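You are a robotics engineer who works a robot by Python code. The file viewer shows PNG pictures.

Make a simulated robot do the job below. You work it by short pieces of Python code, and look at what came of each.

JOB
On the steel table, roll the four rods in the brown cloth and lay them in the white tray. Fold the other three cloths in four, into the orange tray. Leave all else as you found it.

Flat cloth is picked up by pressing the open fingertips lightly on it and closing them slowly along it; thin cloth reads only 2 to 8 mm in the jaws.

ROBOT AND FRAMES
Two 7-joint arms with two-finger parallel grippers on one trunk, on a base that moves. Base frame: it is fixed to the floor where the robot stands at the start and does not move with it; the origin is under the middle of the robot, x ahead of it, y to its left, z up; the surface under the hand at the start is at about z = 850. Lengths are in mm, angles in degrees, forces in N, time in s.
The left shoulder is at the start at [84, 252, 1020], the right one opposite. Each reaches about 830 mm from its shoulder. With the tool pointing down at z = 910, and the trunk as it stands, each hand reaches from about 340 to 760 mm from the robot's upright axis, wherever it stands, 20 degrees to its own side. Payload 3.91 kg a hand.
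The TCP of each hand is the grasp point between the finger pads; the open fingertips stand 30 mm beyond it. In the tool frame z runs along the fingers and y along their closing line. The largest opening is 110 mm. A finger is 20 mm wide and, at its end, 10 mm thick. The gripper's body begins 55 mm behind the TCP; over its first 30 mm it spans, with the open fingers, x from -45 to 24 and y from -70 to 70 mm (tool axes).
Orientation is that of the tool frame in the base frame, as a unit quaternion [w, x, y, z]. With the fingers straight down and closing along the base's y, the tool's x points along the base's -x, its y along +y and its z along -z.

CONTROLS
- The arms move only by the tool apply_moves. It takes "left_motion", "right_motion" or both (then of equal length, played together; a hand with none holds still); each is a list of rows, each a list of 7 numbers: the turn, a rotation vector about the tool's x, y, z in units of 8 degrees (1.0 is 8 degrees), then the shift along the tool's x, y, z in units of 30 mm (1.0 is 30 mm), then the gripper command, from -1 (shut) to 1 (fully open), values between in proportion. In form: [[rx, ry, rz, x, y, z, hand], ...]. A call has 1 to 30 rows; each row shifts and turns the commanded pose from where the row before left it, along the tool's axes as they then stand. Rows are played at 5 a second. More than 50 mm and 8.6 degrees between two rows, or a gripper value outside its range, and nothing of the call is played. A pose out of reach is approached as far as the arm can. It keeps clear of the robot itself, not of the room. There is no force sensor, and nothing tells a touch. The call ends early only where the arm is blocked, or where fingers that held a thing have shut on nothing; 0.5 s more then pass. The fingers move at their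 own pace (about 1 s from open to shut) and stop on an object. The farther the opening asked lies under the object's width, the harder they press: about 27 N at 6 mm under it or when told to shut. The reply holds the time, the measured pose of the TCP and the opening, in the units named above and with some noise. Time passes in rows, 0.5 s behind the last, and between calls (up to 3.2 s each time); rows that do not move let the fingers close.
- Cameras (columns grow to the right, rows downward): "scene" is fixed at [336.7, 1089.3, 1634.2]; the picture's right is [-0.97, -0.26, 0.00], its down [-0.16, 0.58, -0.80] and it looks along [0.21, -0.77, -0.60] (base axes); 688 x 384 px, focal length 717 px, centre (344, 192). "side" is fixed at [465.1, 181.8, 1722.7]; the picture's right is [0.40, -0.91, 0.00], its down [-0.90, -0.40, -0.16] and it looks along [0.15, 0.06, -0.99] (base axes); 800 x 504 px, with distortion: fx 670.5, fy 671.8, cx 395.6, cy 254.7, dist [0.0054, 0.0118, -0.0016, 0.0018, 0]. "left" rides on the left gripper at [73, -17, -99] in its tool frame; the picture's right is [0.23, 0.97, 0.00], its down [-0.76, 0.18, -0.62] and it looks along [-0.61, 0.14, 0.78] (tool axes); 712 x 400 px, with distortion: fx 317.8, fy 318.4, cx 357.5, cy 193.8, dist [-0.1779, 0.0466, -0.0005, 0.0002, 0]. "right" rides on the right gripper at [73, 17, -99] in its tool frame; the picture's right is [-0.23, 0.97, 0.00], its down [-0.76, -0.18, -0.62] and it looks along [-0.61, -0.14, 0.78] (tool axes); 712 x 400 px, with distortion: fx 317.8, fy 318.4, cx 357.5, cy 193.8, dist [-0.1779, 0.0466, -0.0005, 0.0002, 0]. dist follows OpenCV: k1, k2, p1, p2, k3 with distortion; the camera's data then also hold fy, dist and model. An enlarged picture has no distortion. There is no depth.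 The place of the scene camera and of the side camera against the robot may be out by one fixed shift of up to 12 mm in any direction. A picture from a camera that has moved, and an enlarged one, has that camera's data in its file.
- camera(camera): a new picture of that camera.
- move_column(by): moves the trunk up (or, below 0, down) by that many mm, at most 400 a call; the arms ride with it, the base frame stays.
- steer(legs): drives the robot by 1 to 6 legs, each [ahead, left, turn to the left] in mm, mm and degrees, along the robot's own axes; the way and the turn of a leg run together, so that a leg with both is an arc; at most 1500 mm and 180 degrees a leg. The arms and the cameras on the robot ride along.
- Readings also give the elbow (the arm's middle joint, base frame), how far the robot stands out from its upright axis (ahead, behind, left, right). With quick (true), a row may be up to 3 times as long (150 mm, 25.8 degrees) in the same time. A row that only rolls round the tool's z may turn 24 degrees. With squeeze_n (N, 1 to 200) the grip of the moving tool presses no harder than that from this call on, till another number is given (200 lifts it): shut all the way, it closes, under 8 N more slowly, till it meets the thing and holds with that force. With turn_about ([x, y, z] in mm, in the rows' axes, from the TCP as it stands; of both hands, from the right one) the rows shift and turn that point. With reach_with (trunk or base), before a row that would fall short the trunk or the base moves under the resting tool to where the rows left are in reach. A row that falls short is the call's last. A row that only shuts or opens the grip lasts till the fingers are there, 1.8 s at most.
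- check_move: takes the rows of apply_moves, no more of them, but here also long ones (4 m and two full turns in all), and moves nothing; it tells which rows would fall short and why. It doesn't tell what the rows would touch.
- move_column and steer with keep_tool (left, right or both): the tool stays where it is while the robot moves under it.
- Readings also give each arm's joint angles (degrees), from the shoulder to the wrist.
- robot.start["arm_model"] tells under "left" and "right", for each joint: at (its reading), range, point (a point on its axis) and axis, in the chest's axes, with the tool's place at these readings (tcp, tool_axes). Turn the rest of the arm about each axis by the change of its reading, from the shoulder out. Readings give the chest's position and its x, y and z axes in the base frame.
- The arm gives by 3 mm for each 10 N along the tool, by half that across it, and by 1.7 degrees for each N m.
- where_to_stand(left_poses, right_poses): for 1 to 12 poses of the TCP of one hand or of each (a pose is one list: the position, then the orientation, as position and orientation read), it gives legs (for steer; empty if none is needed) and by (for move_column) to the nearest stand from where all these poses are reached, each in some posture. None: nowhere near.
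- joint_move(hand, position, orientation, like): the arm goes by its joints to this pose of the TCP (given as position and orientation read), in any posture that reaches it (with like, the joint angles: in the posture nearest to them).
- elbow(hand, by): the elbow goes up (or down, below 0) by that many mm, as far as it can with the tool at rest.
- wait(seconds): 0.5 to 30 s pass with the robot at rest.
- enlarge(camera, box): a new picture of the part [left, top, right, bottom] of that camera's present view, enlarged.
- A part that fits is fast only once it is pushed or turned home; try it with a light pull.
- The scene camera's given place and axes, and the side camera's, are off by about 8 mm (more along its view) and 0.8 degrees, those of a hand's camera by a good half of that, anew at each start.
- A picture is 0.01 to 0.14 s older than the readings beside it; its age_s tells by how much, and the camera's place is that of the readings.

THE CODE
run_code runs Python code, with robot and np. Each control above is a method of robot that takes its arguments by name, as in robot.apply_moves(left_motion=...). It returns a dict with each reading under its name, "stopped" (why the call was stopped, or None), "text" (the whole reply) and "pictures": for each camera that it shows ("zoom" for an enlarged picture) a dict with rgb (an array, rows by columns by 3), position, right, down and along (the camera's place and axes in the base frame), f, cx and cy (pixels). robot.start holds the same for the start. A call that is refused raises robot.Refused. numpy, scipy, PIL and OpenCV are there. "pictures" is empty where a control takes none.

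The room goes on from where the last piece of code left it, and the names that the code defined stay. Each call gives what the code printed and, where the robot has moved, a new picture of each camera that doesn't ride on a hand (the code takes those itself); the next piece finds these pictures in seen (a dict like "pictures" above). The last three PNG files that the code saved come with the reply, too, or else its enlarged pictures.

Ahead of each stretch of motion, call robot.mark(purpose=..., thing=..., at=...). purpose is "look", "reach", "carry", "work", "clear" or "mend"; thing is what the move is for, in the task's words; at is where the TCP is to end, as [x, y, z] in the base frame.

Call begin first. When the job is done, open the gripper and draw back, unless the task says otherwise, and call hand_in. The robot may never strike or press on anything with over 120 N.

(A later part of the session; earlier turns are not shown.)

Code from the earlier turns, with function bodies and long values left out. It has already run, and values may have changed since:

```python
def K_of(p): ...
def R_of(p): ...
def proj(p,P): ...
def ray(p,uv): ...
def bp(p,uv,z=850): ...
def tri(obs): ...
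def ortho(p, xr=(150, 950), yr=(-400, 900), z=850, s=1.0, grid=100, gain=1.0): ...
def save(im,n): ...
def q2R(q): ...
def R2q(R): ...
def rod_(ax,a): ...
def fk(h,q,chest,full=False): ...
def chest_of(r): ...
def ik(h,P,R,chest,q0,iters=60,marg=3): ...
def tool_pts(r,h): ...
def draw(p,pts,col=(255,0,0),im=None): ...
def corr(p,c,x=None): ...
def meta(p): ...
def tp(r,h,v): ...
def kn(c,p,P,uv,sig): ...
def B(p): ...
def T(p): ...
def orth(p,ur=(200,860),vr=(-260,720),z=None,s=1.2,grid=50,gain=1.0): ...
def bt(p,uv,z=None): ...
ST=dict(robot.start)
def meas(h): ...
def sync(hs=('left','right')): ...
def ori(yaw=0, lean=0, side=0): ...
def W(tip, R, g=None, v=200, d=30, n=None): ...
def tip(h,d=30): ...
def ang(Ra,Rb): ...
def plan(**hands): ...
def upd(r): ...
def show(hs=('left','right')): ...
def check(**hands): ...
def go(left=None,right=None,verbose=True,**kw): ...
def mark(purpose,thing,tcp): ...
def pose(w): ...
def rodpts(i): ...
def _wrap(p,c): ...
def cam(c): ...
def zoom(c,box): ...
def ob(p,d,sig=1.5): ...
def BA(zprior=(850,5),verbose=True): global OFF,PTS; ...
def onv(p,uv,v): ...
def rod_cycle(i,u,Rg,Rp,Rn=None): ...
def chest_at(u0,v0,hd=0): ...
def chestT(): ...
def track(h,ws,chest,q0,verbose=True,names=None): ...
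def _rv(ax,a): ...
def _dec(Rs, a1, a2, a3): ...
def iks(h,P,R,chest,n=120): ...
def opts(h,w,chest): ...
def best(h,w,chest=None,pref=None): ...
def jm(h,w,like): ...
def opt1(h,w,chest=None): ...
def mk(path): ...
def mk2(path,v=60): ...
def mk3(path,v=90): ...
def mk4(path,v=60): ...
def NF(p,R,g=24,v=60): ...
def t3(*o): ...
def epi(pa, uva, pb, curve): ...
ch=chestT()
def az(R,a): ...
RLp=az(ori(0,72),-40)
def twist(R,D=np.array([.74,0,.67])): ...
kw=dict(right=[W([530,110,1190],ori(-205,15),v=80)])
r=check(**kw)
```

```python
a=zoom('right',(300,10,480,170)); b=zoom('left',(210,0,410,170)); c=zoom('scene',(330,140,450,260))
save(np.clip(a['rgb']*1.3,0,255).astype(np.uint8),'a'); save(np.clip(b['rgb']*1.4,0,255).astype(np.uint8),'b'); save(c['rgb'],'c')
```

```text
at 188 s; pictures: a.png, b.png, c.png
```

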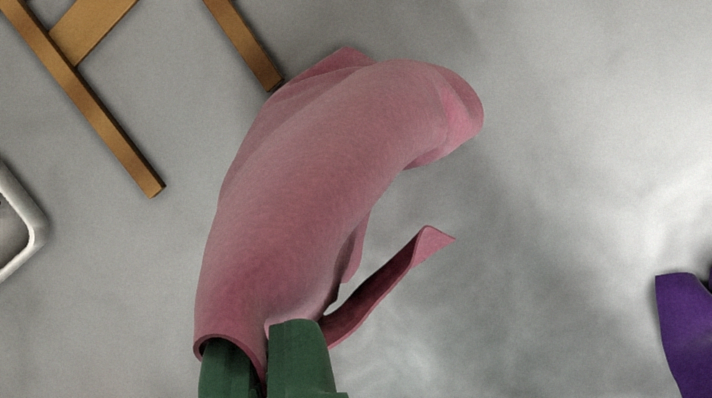

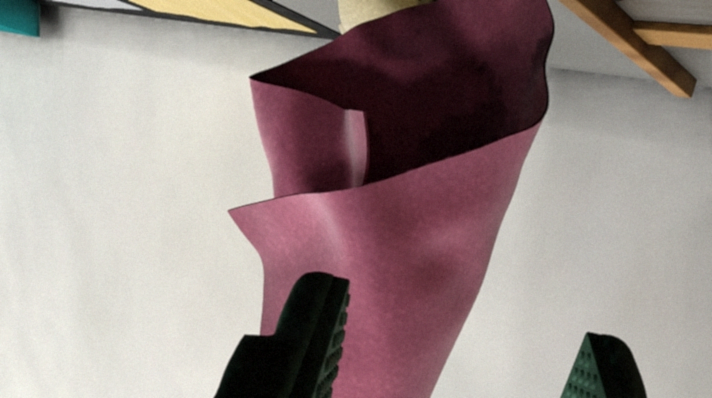

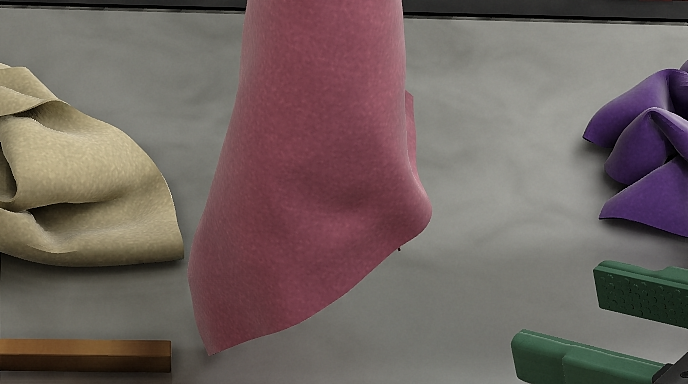

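```python
cc=t3((a,(455,238)),(b,(229,210)))
for uv in [(300,195),(360,186),(450,160),(540,122)]: epi(b,uv,a,[(455,238),(427,226),(385,262),(345,300),(320,320),(250,330),(200,300)])
print(bt(c,[(208,357)],848))
for R in [az(ori(0,70),0),az(ori(0,70),20),az(ori(0,70),40),az(ori(0,70),-20)]: opt1('left',W([500,150,965],R)); opt1('left',W([520,300,965],R))
```

```text
[493.2  73.4 980.7] [1.5 1.5]
[498.7 109.7 967.6] 0.1
[492.9 145.1 959.1] 0.0
[499.9 174.7 944.9] 0.2
[510.  197.9 928.7] 0.1
[[592.95 113.98 848.  ]]
left [500. 150. 965.] d 404 m 19 [ 151   -1 -107  113   44  -95  118] elb [ 340.  431. 1160.]
left [520. 300. 965.] d 321 m 23 [ 145   29 -106  131   32  -92  108] elb [ 326.  598. 1121.]
left [500. 150. 965.] d 468 m 10 [ 153  -13 -109   97   59 -105  126] elb [ 322.  361. 1164.]
left [520. 300. 965.] d 371 m 13 [ 155   12 -115  120   51 -102  127] elb [ 329.  505. 1178.]
left [500. 150. 965.] none d 540
left [520. 300. 965.] d 439 m 9 [ 161   -2 -122  105   72 -104  137] elb [ 314.  424. 1204.]
left [500. 150. 965.] d 362 m 32 [136  15 -97 122  27 -83  97] elb [ 360.  521. 1085.]
left [520. 300. 965.] d 303 m 29 [ 88  32 -46 135  20 -85  49] elb [286. 620. 863.]
at 188 s; pictures: none, as the robot has not moved
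```

```python
kw=dict(right=[W([575,195,1188],ori(-240,24,14),v=90)],left=[W([445,250,985],az(ori(0,68),-25),50,v=150)])
r=check(**kw)
if 'short' not in r['text']:
    go(**kw)
    sc=zoom('scene',(270,20,500,300)); pl=cam('left'); pr=cam('right')
    save(sc['rgb'],'a'); save(np.vstack([pl['rgb'][::-1,::-1],pr['rgb']]),'b')
```

```text
7 rows: every row is in reach
7 rows, t 189.4
left tip [444.4 250.9 984.6] err [-0.6  1.  -0.5] 0.3 open 49.9 q [128  37 -83 144  31 -84  84] elb [ 320.  640. 1045.]
right tip [ 573.1  194.6 1187.8] err [-1.9 -0.6 -0.3] 0.4 open 2.0 q [156   6 -74  52 -85  98 114] elb [ 316.  -48. 1208.]
at 191 s; pictures: scene, side, a.png, b.png
```

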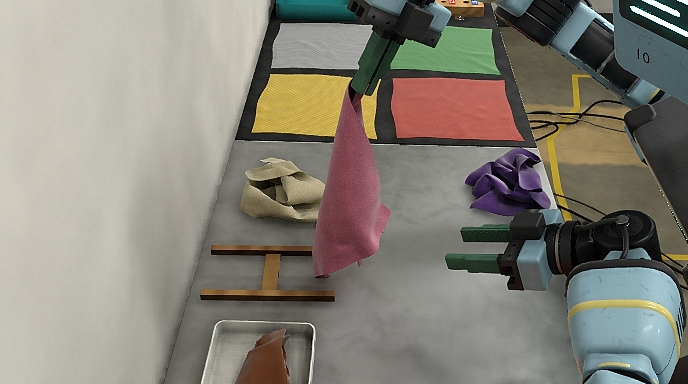

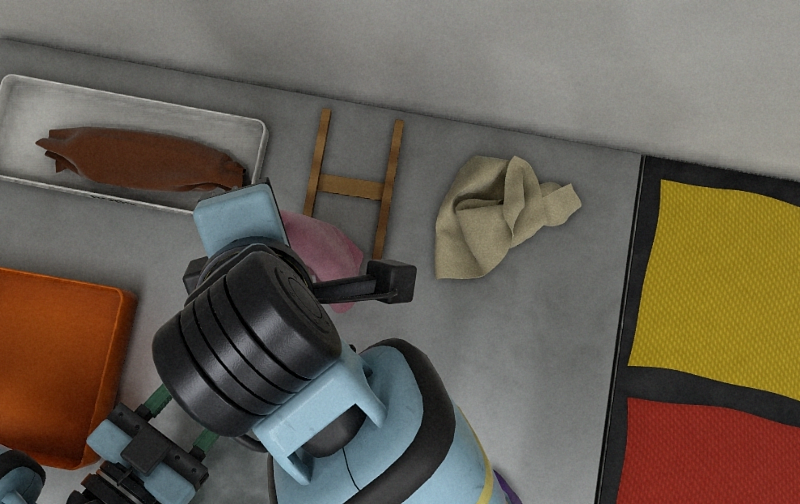

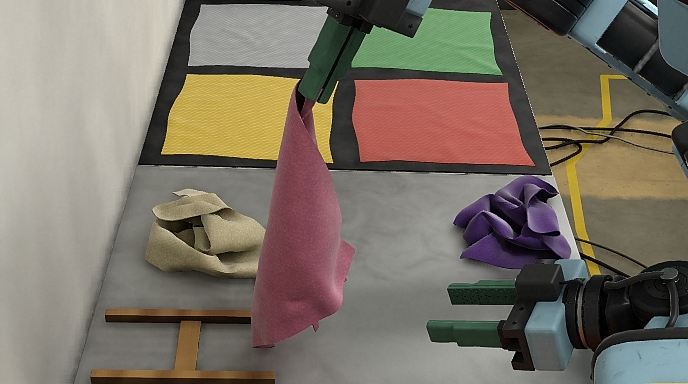

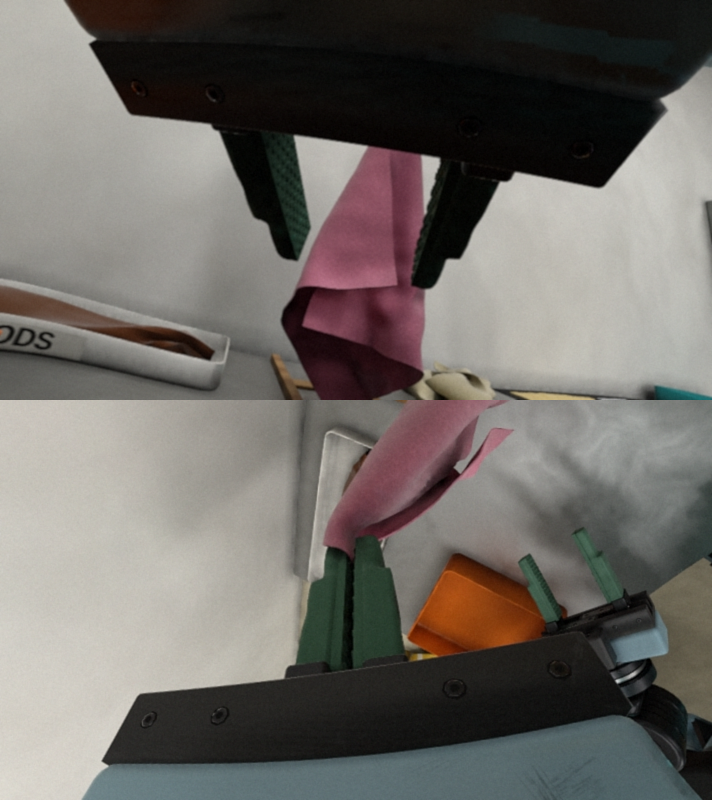

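```python
a=zoom('right',(360,0,540,150)); b=zoom('left',(260,20,460,190)); c=zoom('scene',(310,170,410,285)); d=zoom('side',(280,230,390,330))
save(np.vstack([np.clip(a['rgb']*1.3,0,255).astype(np.uint8),np.clip(b['rgb']*1.4,0,255).astype(np.uint8)]),'a'); save(np.clip(d['rgb']*1.4,0,255).astype(np.uint8),'b'); save(c['rgb'],'c')
```

```text
at 193 s; pictures: a.png, b.png, c.png
```

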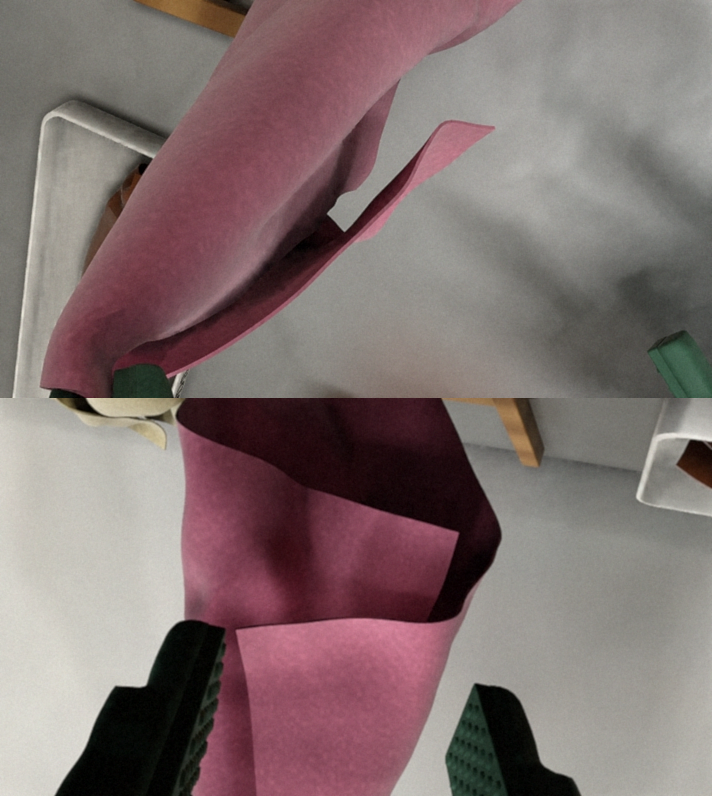

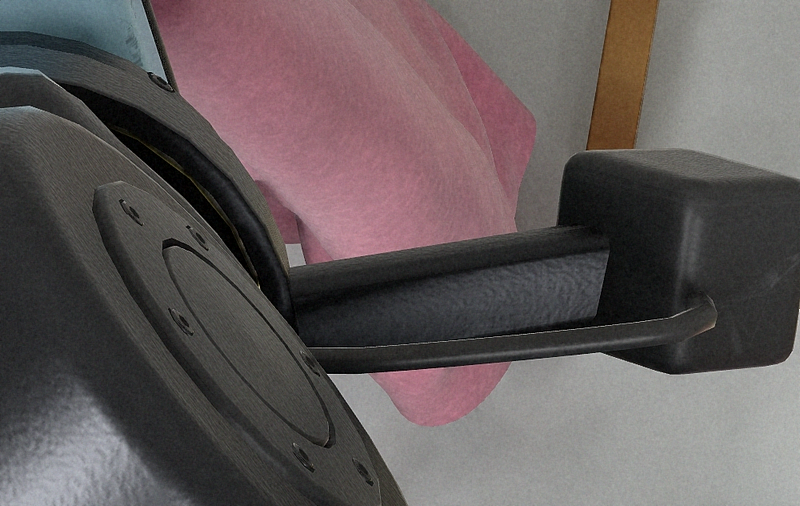

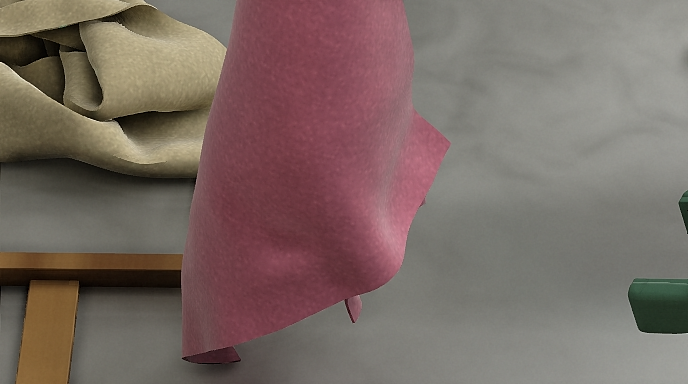

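```python
cc=t3((a,(494,127)),(b,(236,232)),(c,(451,145)))
ci=t3((b,(459,135)),(c,(354,322)))
print('lower edge')
for uv in [(270,228),(320,223),(380,219),(440,223)]: epi(b,uv,c,[(451,145),(437,175),(420,205),(408,235),(403,262),(385,285),(350,297)])
print('upper edge')
for uv in [(240,270),(250,330)]: epi(b,uv,a,[(494,127),(445,121),(425,140),(405,180),(370,220),(330,262),(280,310),(220,352)])
print(tip('left'))
```

```text
[526.8 181.  983.2] [2.2 1.3 2.2]
[568.4 238.6 933.2] [0.1 0.1]
lower edge
[533.  189.1 978.8] 0.0
[540.3 204.2 973.4] 0.0
[547.1 223.2 967.5] 0.1
[553.1 243.  964.3] 0.0
upper edge
[532.8 180.6 995.5] 0.0
[ 544.5  183.  1018.2] 0.0
[444.41 250.9  984.56]
at 193 s; pictures: none, as the robot has not moved
```

```python
kw=dict(right=[W([575,195,1190],ori(-282,24,14),v=90)],left=[W([478,215,987],az(ori(0,72),-3),44,v=150)])
r=check(**kw)
if 'short' not in r['text']:
    go(**kw)
    a=cam('right'); b=zoom('left',(240,10,480,200)); c=zoom('scene',(310,170,430,290))
    save(np.vstack([a['rgb'],np.clip(b['rgb']*1.4,0,255).astype(np.uint8)]),'a'); save(c['rgb'],'c')
```

```text
6 rows: every row is in reach
6 rows, t 194.4
left tip [477.5 215.3 986.6] err [-0.5  0.3 -0.5] 0.2 open 44.1 q [ 130   15  -87  129   25 -110   97] elb [ 366.  520. 1051.]
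right tip [ 574.1  193.8 1189.3] err [-0.9 -1.2 -0.7] 0.2 open 2.0 q [157   5 -75  50 -85  98 155] elb [ 314.  -44. 1209.]
at 196 s; pictures: scene, side, a.png, c.png
```

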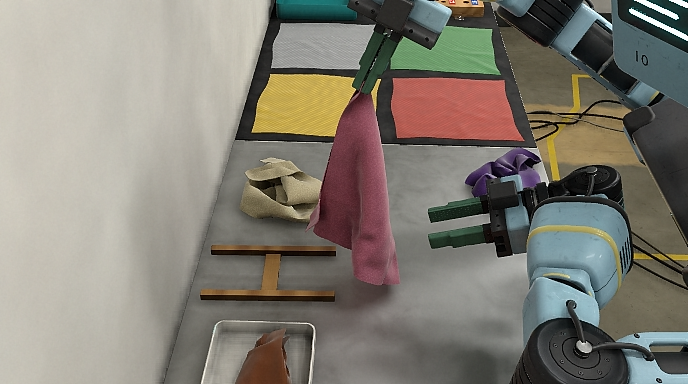

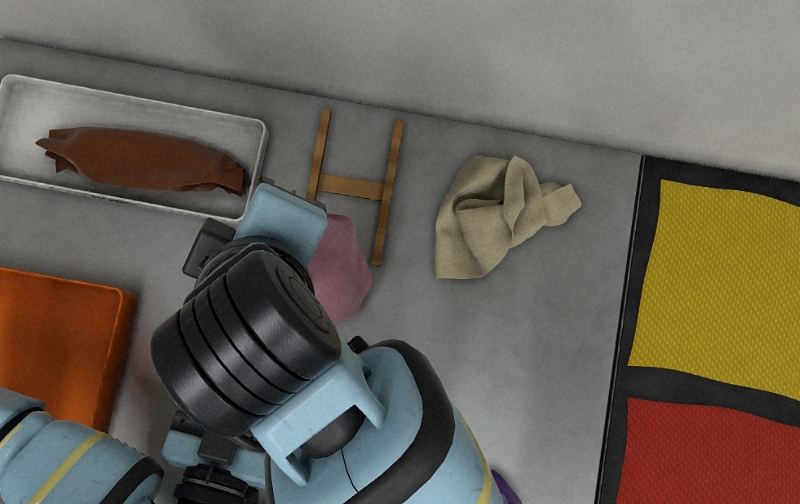

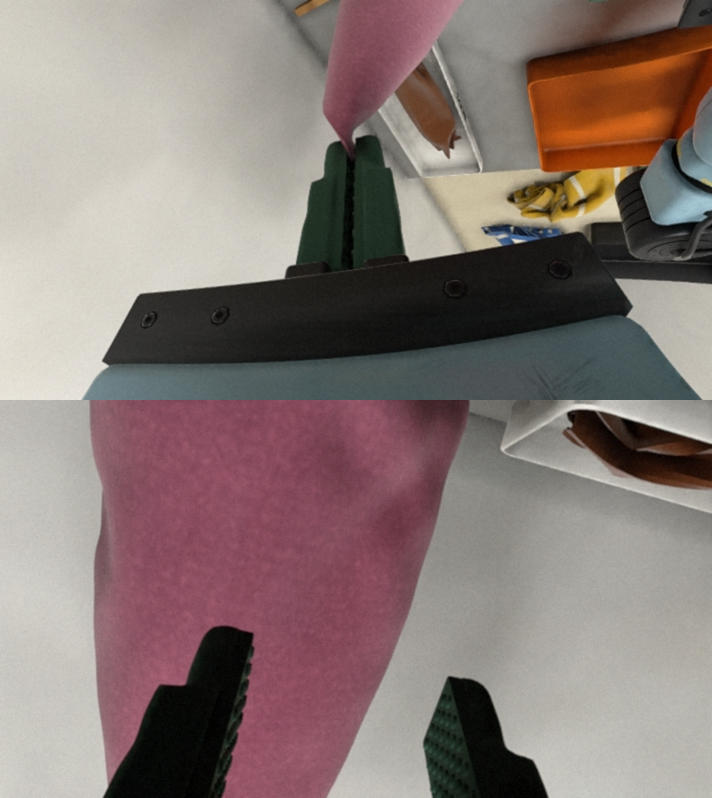

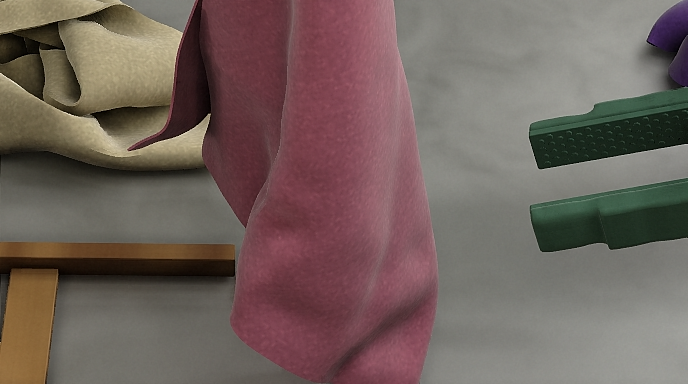

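```python
kw=dict(right=[W([575,185,1195],ori(-202,24,14),v=90)],left=[W([470,300,975],az(ori(0,62),-35),44,v=150)])
r=check(**kw)
if 'short' not in r['text']:
    go(**kw)
    a=cam('right'); b=cam('left'); c=zoom('scene',(280,170,430,300))
    save(np.vstack([a['rgb'],b['rgb']]),'a'); save(c['rgb'],'c')
```

```text
12 rows: every row is in reach
12 rows, t 201.4
left tip [470.1 300.4 974.7] err [ 0.1  0.4 -0.3] 0.1 open 44.1 q [128  54 -82 139  48 -59  63] elb [ 257.  714. 1042.]
right tip [ 573.8  184.2 1194.3] err [-1.1 -0.9 -0.7] 0.3 open 2.0 q [157   6 -73  51 -86  99  75] elb [ 316.  -50. 1209.]
at 203 s; pictures: scene, side, a.png, c.png
```

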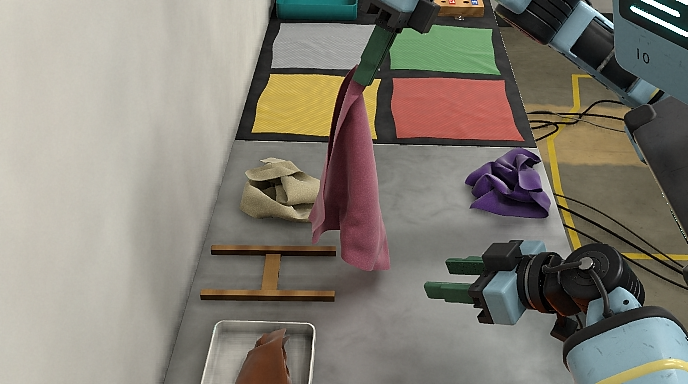

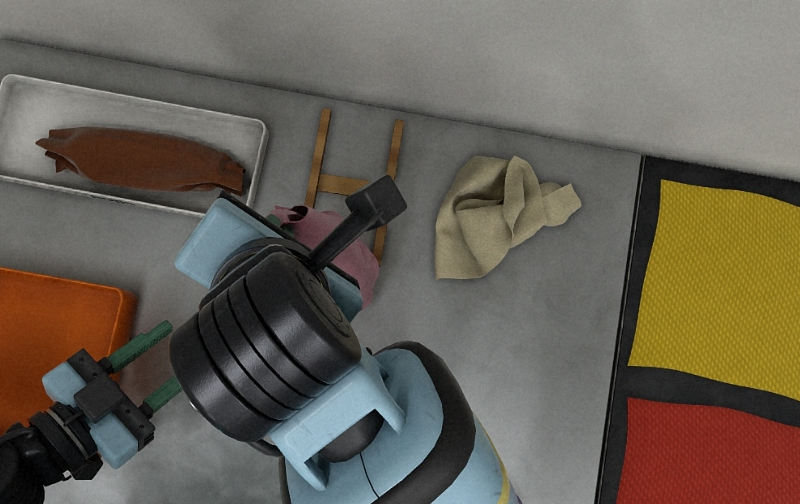

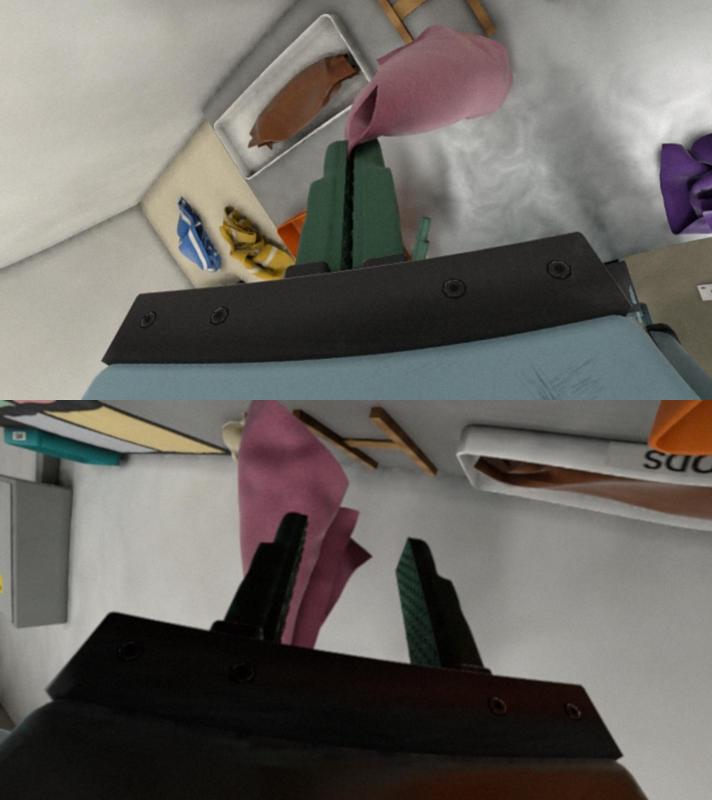

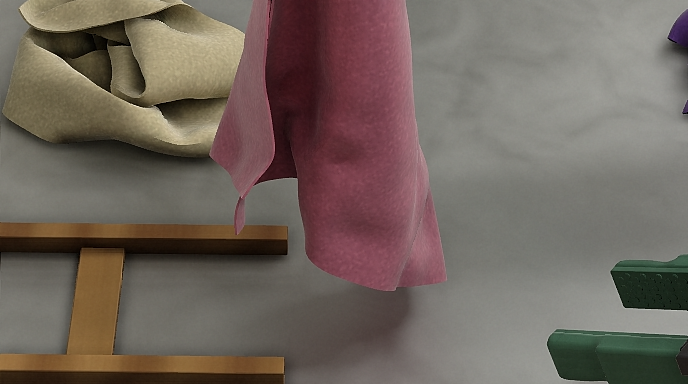

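```python
b=zoom('left',(260,70,420,250)); c=zoom('scene',(290,150,380,260)); d=zoom('side',(255,190,345,250)); a=zoom('right',(330,10,470,150))
save(np.vstack([np.clip(a['rgb']*1.3,0,255).astype(np.uint8),np.clip(b['rgb']*1.6,0,255).astype(np.uint8)]),'a'); save(np.clip(d['rgb']*1.4,0,255).astype(np.uint8),'b'); save(np.clip(c['rgb']*1.3,0,255).astype(np.uint8),'c')
```

```text
at 206 s; pictures: a.png, b.png, c.png
```

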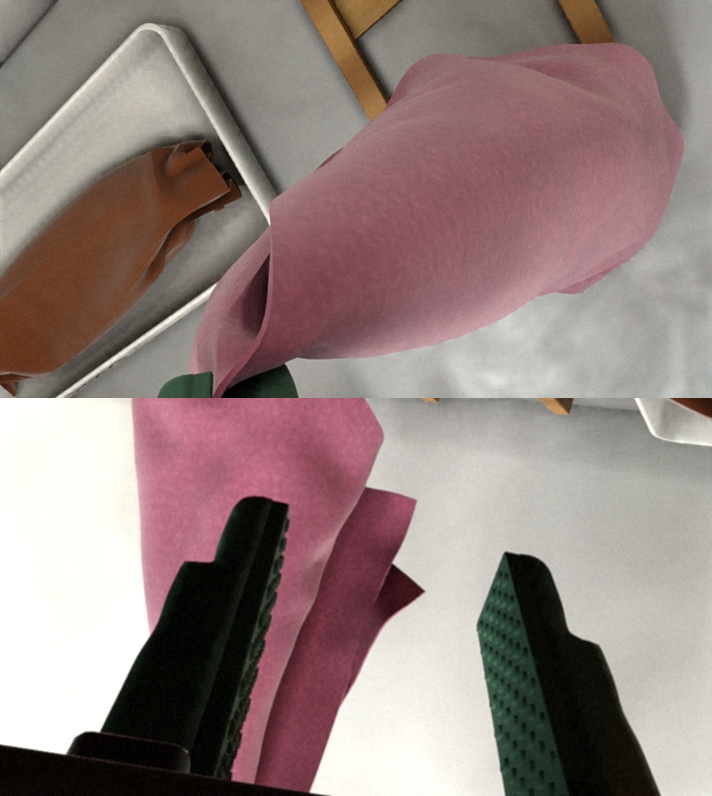

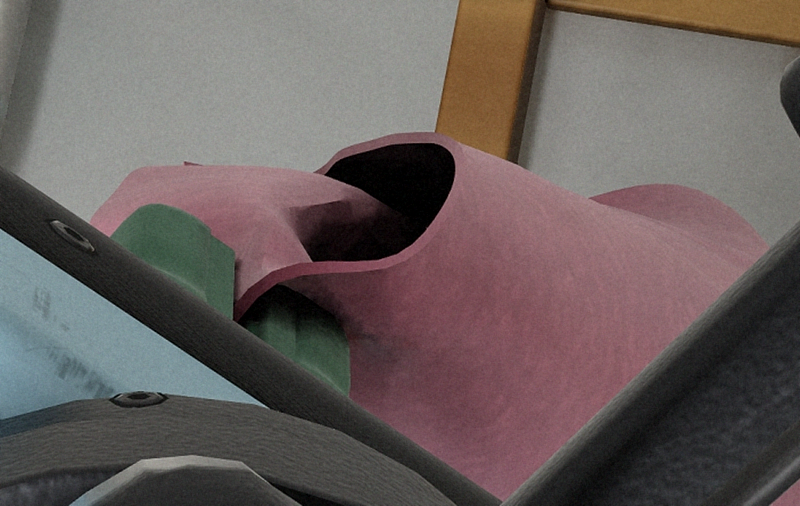

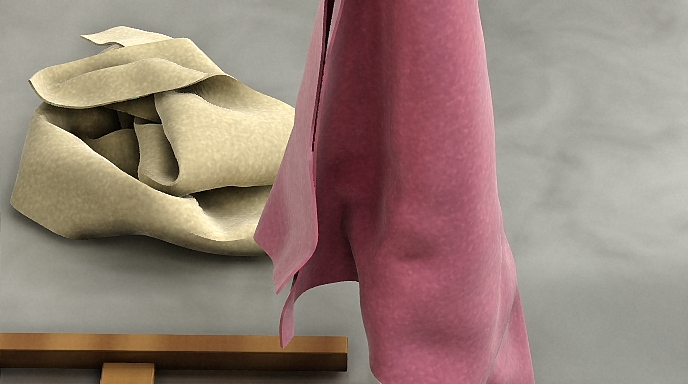

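```python
co=t3((b,(425,194)),(c,(275,293))); ci=t3((b,(416,102)),(c,(282,347)))
print('inner lower edge'); 
for uv in [(390,93),(368,90)]: epi(b,uv,c,[(282,347),(280,325),(287,300),(300,288),(330,282),(358,280)])
print('inner upper edge')
for uv in [(408,130),(395,160),(375,215)]: epi(b,uv,c,[(282,347),(292,335),(294,305),(297,275),(312,250)])
print('outer lower edge')
for uv in [(410,180),(395,167)]: epi(b,uv,c,[(275,293),(273,262),(255,238)])
print('outer upper edge')
for uv in [(405,208),(382,228),(355,280)]: epi(b,uv,c,[(275,293),(298,270),(316,245),(315,200),(315,150),(322,80)])
for e in [(190,163)]: print(t3((d,e),(c,(275,293))))
```

```text
[635.2 231.5 984.8] [0.3 0.3]
[634.  217.3 943.8] [0.3 0.3]
inner lower edge
[635.8 201.1 941.6] 0.1
[634.3 189.4 942.2] 0.1
inner upper edge
[629.4 218.3 957.6] 0.0
[628.3 215.4 972.4] 0.1
[620.5 217.  997.6] 2.3
outer lower edge
[636.3 221.4 980.2] 0.0
[637.2 211.4 975.7] 0.1
outer upper edge
[626.2 226.9 993.1] 0.0
[ 619.8  220.6 1004.3] 0.1
[ 620.4  211.6 1032. ] 0.1
[636.2 232.7 985.7] [0.9 0.9]
[636.17 232.67 985.65]
at 206 s; pictures: none, as the robot has not moved
```

```python
def frame(z,y):
    z=np.array(z,float); z/=np.linalg.norm(z); y=np.array(y,float); y-=z*(y@z); y/=np.linalg.norm(y); return np.c_[np.cross(y,z),y,z]
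RG=frame([0.07,-0.92,-0.39],[0.95,0,0.3]); print(RG)
G=np.array([632.5,215,984.])
w=[W([560,305,995],az(ori(0,64),-62),36),W(G-RG[:,2]*42,RG,28)]
mark('reach','second corner of the pink cloth',W(G,RG))
r=check(left=w+[W(G,RG)])
if 'short' not in r['text']:
    go(left=w)
    b=zoom('left',(260,40,460,220)); c=zoom('scene',(280,170,380,290))
    im=draw(b,[B(co),B(ci)],im=np.clip(b['rgb']*1.6,0,255).astype(np.uint8)); save(im,'a'); save(np.clip(c['rgb']*1.3,0,255).astype(np.uint8),'c')
```

```text
[[ 0.28  0.96  0.07]
 [ 0.39 -0.05 -0.92]
 [-0.88  0.28 -0.39]]
12 rows: every row is in reach
10 rows, t 208.6
left tip [ 628.6  253.8 1000.8] err [-0.8  0.4  0.3] 0.5 open 28.1 q [119  27 -65  62 129 -66 -76] elb [ 347.  587. 1002.]
at 209 s; pictures: scene, side, a.png, c.png
```

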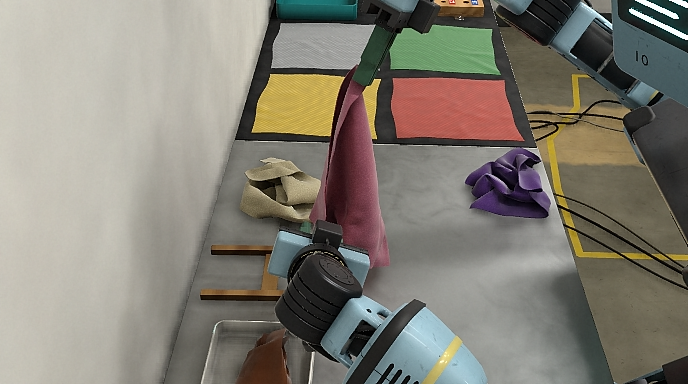

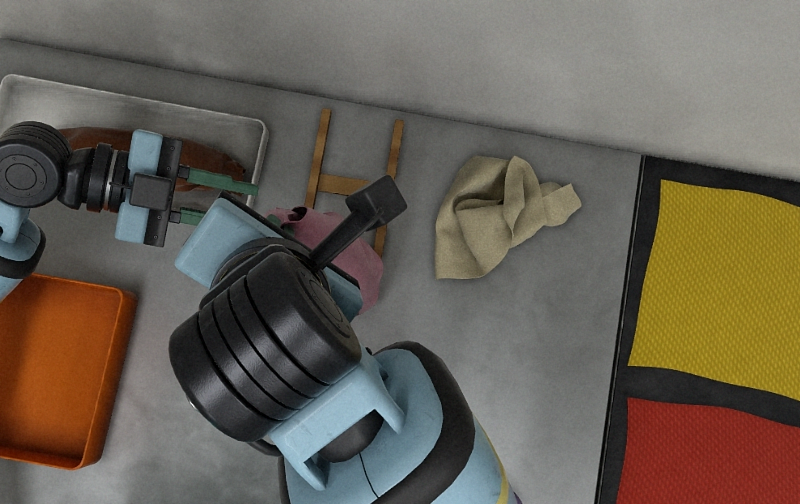

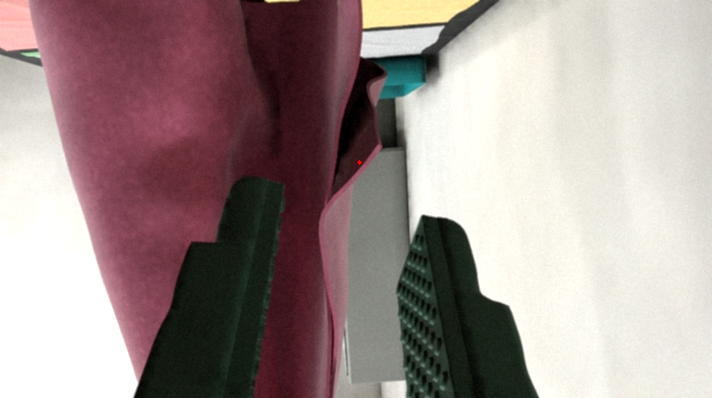

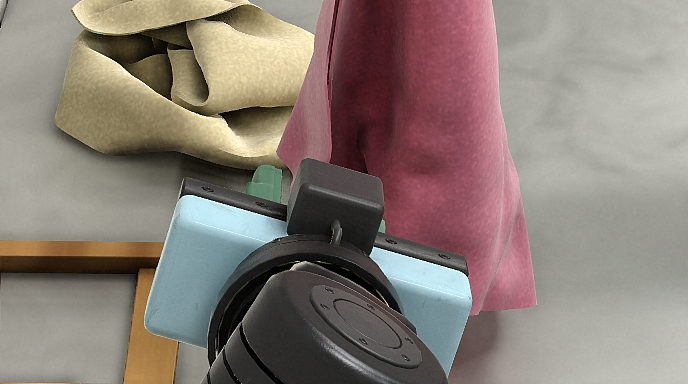

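```python
def closest_on_ray(p,uv,X):
    d=T(ray(p,uv))[0]; o=T(p['position']); return o+d*((X-o)@d)
co2=closest_on_ray(b,(381,147),co); dlt=co2-co; print(dlt)
G=np.array([632.5,215,984.])+dlt
for nm,X in [('oc',co),('ol1',[636.3,221.4,980.2]),('ol2',[637.2,211.4,975.7]),('ou1',[626.2,226.9,993.1]),('ou2',[619.8,220.6,1004.3]),('ic',ci),('iu1',[629.4,218.3,957.6]),('iu2',[628.3,215.4,972.4]),('iu3',[620.5,217,997.6])]:
    print(nm,RG.T@(np.array(X)+dlt-G))
```

```text
[ 5.39  0.49 -3.16]
oc [  6.51   2.07 -15.29]
ol1 [ 6.9   2.27 -4.13]
ol2 [7.17 2.33 6.87]
ou1 [ -5.05  -4.03 -14.91]
ou2 [-19.12  -6.71 -13.93]
ic [ 36.58 -10.06  13.69]
iu1 [ 23.59 -10.56   7.03]
iu2 [ 9.17 -7.31  3.86]
iu3 [-14.46  -7.76  -7.97]
at 209 s; pictures: none, as the robot has not moved
```

```python
G2=G+RG[:,0]*1.5+RG[:,1]*1.0
go(left=[W(G2,RG,24,v=60)]); go(left=[W(G2,RG,0,n=1)])
b=zoom('left',(260,40,460,220)); save(np.clip(b['rgb']*1.8,0,255).astype(np.uint8),'a')
```

```text
4 rows, t 210.5
left tip [639.4 216.1 980.1] err [0.2 0.1 0.2] 0.3 open 24.9 q [118  21 -67  58 129 -63 -78] elb [357. 558. 998.]
1 rows, t 211.6
left tip [639.4 216.3 980.2] err [0.1 0.3 0.3] 0.3 open 0.0 q [118  22 -67  58 129 -63 -78] elb [357. 559. 998.]
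at 212 s; pictures: scene, side, a.png
```

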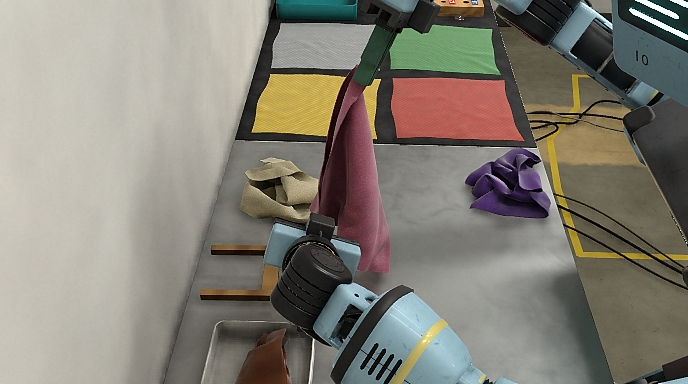

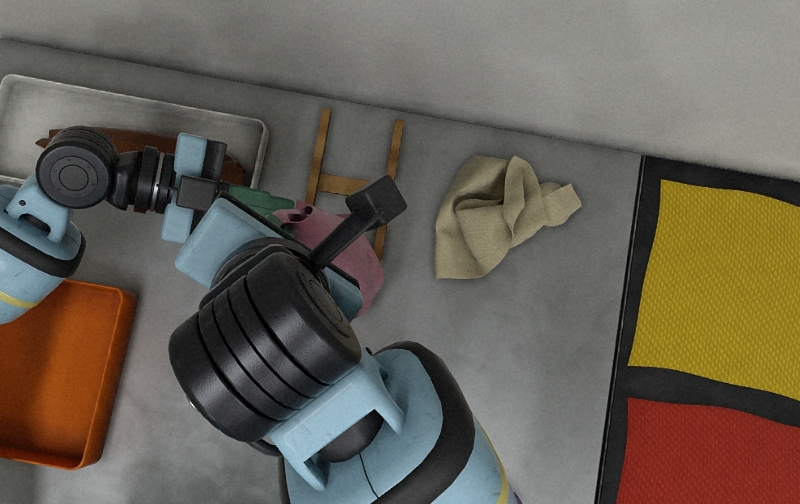

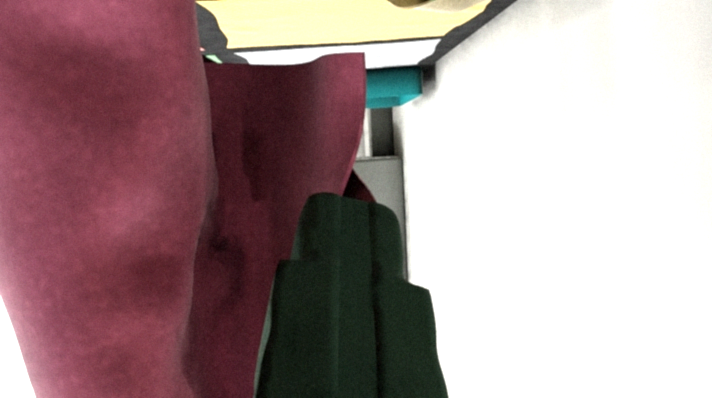

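```python
d0=zoom('side',(240,175,340,245)); save(np.clip(d0['rgb']*1.4,0,255).astype(np.uint8),'b')
mark('mend','second corner of the pink cloth',W(G2,RG))
go(left=[W(G2-RG[:,2]*32,RG,40,v=60)])
b=zoom('left',(260,30,460,210)); d=zoom('side',(240,175,340,245))
im=draw(b,[B(co+dlt),B(ci+dlt)],im=np.clip(b['rgb']*1.6,0,255).astype(np.uint8)); save(im,'a'); save(np.clip(d['rgb']*1.4,0,255).astype(np.uint8),'c')
```

```text
3 rows, t 213.6
left tip [635.8 245.6 993.3] err [-1.2  0.3  1. ] 0.3 open 39.7 q [119  25 -65  59 129 -66 -77] elb [ 351.  578. 1002.]
at 215 s; pictures: scene, side, b.png, a.png, c.png
```

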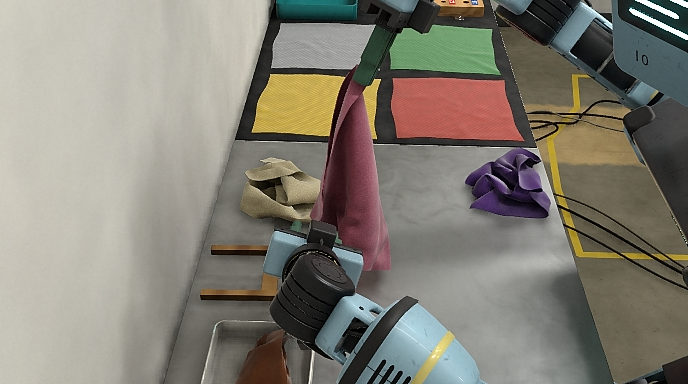

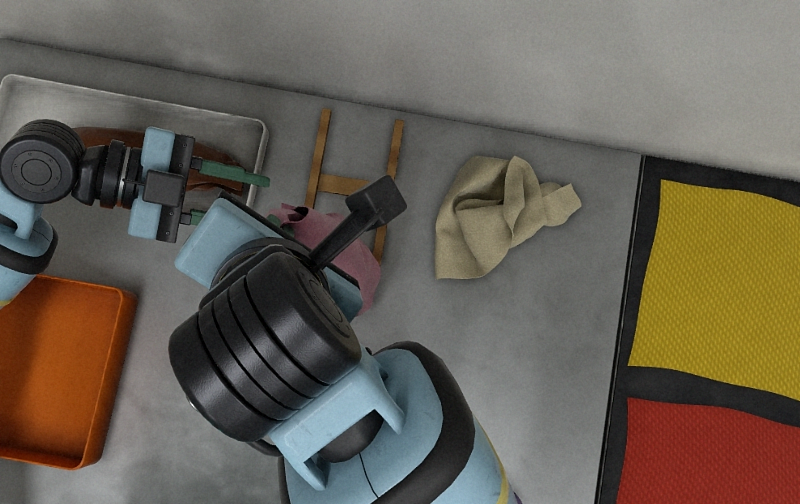

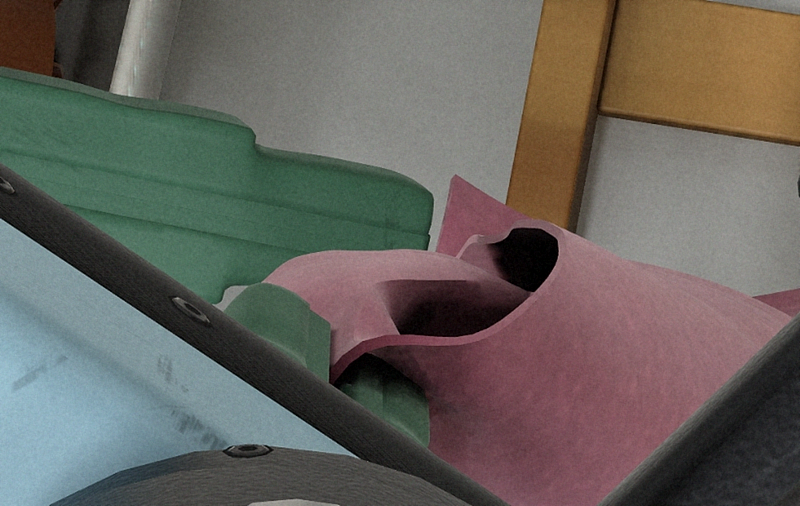

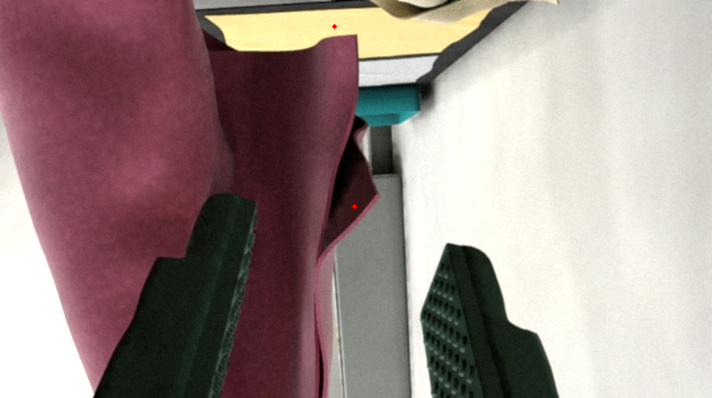

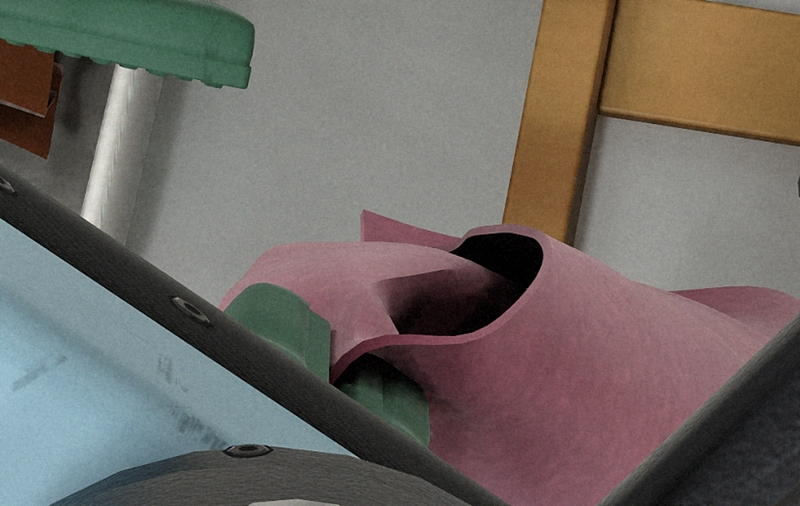

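```python
co=t3((b,(379,194)),(d,(363,210)))
c=zoom('scene',(290,160,370,240)); save(np.clip(c['rgb']*1.3,0,255).astype(np.uint8),'c')
bb=zoom('left',(310,40,410,220)); save(np.clip(bb['rgb']*2.2,0,255).astype(np.uint8),'a')
print(RG.T@(co-tip('left')))
```

```text
[646.7 224.4 979.4] [0.5 0.5]
[ 6.92  7.52 25.69]
at 215 s; pictures: c.png, a.png
```

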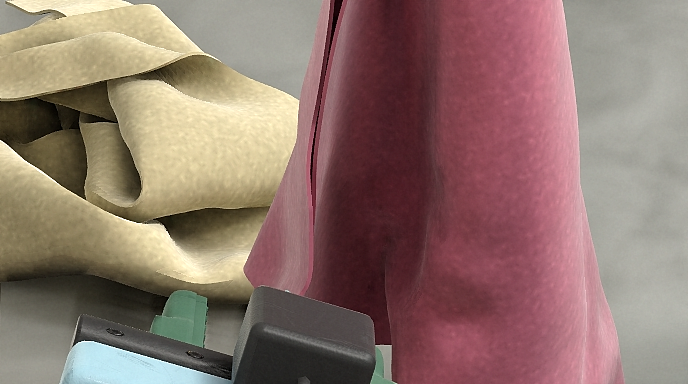

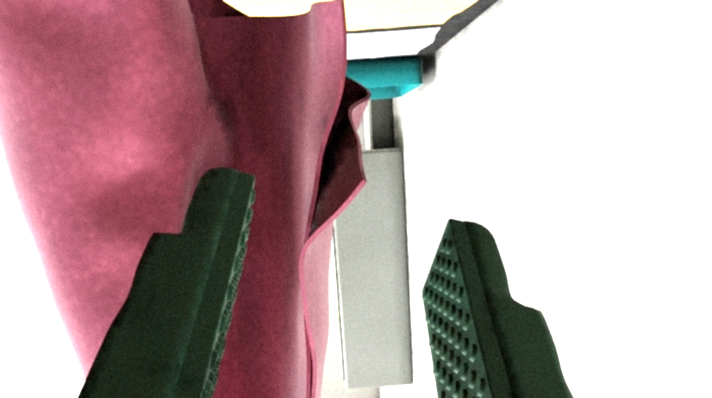

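```python
go(right=[W([575,185,1195],ori(-167,24,14),v=90)],left=[W(G2-RG[:,2]*55+[-10,0,0],RG,40,v=60)])
robot.wait(seconds=0.5)
b=zoom('left',(260,30,460,210)); d=zoom('side',(240,175,340,245)); c=zoom('scene',(290,160,370,240))
save(np.clip(b['rgb']*1.6,0,255).astype(np.uint8),'a'); save(np.clip(d['rgb']*1.4,0,255).astype(np.uint8),'b'); save(np.clip(c['rgb']*1.3,0,255).astype(np.uint8),'c')
```

```text
5 rows, t 216.6
left tip [ 625.5  267.3 1000.8] err [ 0.   0.8 -0.6] 0.4 open 39.7 q [118  29 -64  64 129 -67 -76] elb [ 342.  598. 1001.]
right tip [ 573.7  184.  1194.2] err [-1.3 -1.1 -0.8] 0.3 open 2.0 q [157   6 -73  50 -86  99  39] elb [ 315.  -48. 1207.]
at 219 s; pictures: scene, side, a.png, b.png, c.png
```

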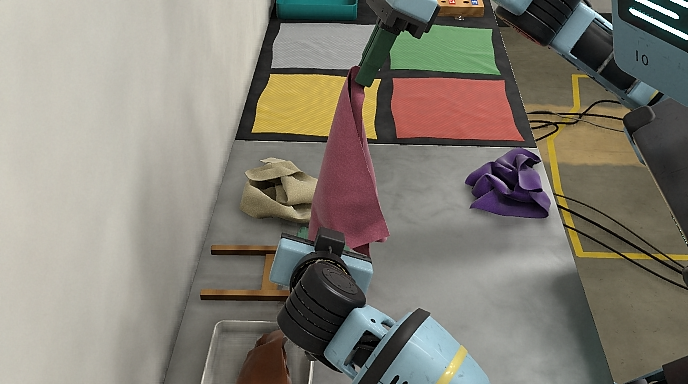

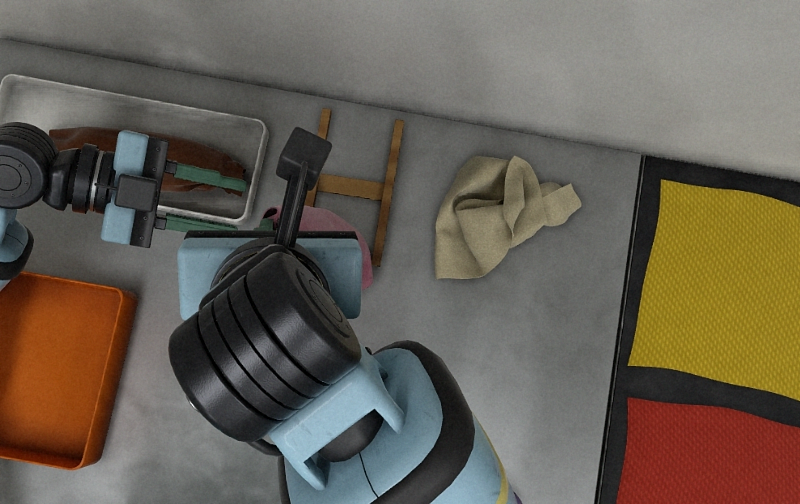

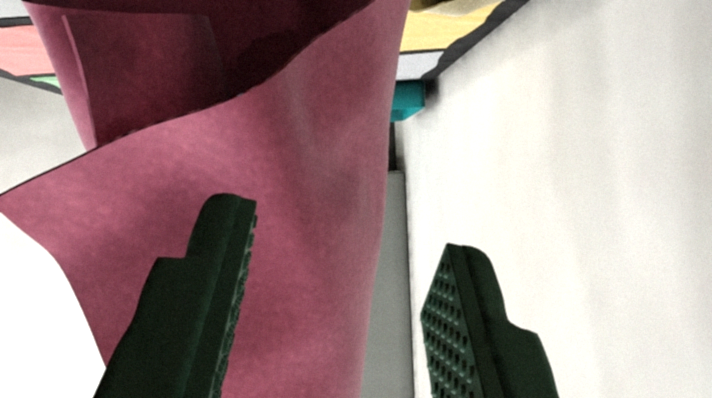

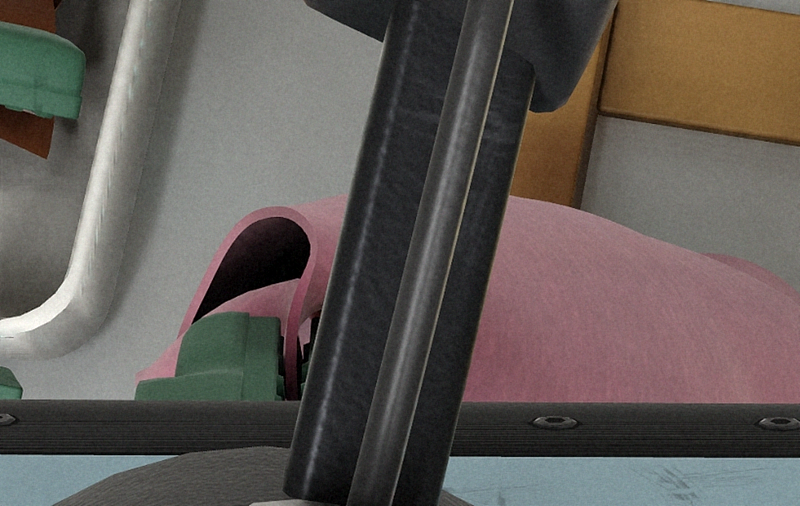

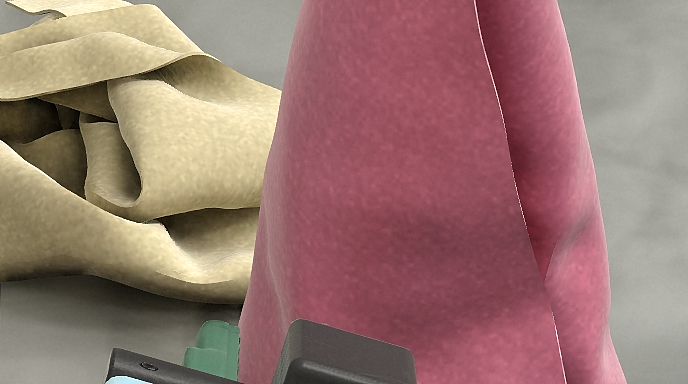

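```python
b=zoom('left',(190,20,390,200)); c=zoom('scene',(335,190,415,270)); a=cam('right')
save(np.clip(b['rgb']*1.6,0,255).astype(np.uint8),'a'); save(a['rgb'],'b'); save(np.clip(c['rgb']*1.3,0,255).astype(np.uint8),'c')
```

```text
at 223 s; pictures: a.png, b.png, c.png
```

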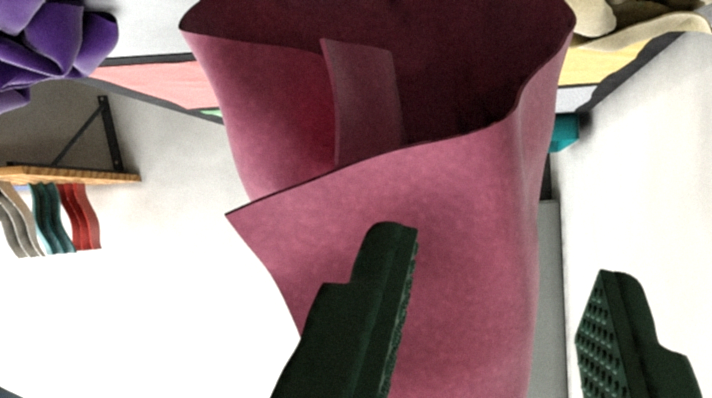

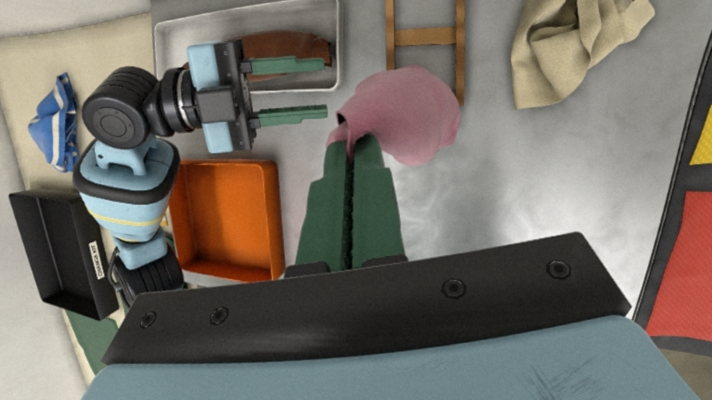

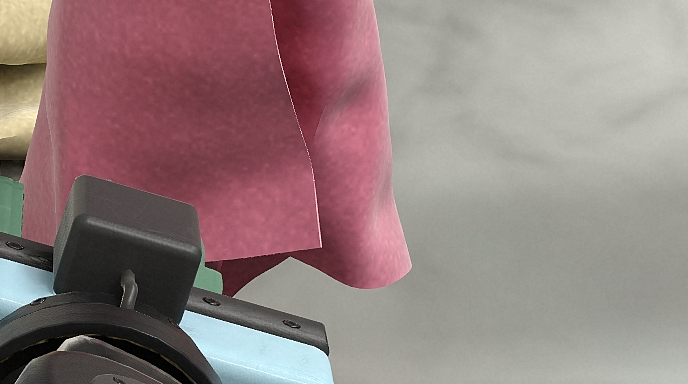

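```python
co=t3((b,(226,214)),(c,(321,247)))
print('lower')
for uv in [(270,197),(330,174),(400,149),(480,129)]: epi(b,uv,c,[(321,247),(205,261),(120,270)])
print('upper')
for uv in [(245,238),(268,270),(290,315)]: epi(b,uv,c,[(321,247),(316,195),(311,158),(297,118),(282,70),(272,0)])
print('other fold'); t3((b,(180,29)),(c,(411,268)))
```

```text
[558.8 240.2 980.6] [1.1 1.1]
lower
[568.7 237.2 976.8] 0.1
[584.6 235.5 972.1] 0.2
[603.  233.5 967. ] 0.0
[620.9 231.9 963.1] 3.5
upper
[560.5 237.7 986.5] 0.0
[562.2 229.1 995.9] 0.0
[ 565.4  226.6 1009.2] 0.1
other fold
[530.8 179.6 921.3] [0.5 0.5]
at 223 s; pictures: none, as the robot has not moved
```

```python
RG=frame([0.93,-0.19,-0.33],[0.25,0.9,0.33]); G=np.array([580,233.5,980.5])
w=[W([575,288,1000],az(ori(0,68),-50),38),W(G-RG[:,2]*48,RG,36)]
mark('reach','second corner of the pink cloth',W(G,RG))
r=check(left=w+[W(G,RG)])
if 'short' not in r['text']:
    go(left=w)
    b=zoom('left',(260,30,460,210)); c=zoom('scene',(335,190,415,270))
    im=draw(b,[B(co)],im=np.clip(b['rgb']*1.6,0,255).astype(np.uint8)); im=draw(b,[B(G+RG[:,0]*x+RG[:,1]*y) for x in(-10,10) for y in(-18,18)],(0,255,255),im); save(im,'a'); save(draw(c,[B(co)]),'c')
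```

```text
15 rows: every row is in reach
13 rows, t 226.4
left tip [534.3 243.5 996.6] err [-1.3  0.9  0.3] 0.2 open 36.5 q [135  28 -92 126  29 -85  71] elb [ 341.  593. 1077.]
at 228 s; pictures: scene, side, a.png, c.png
```

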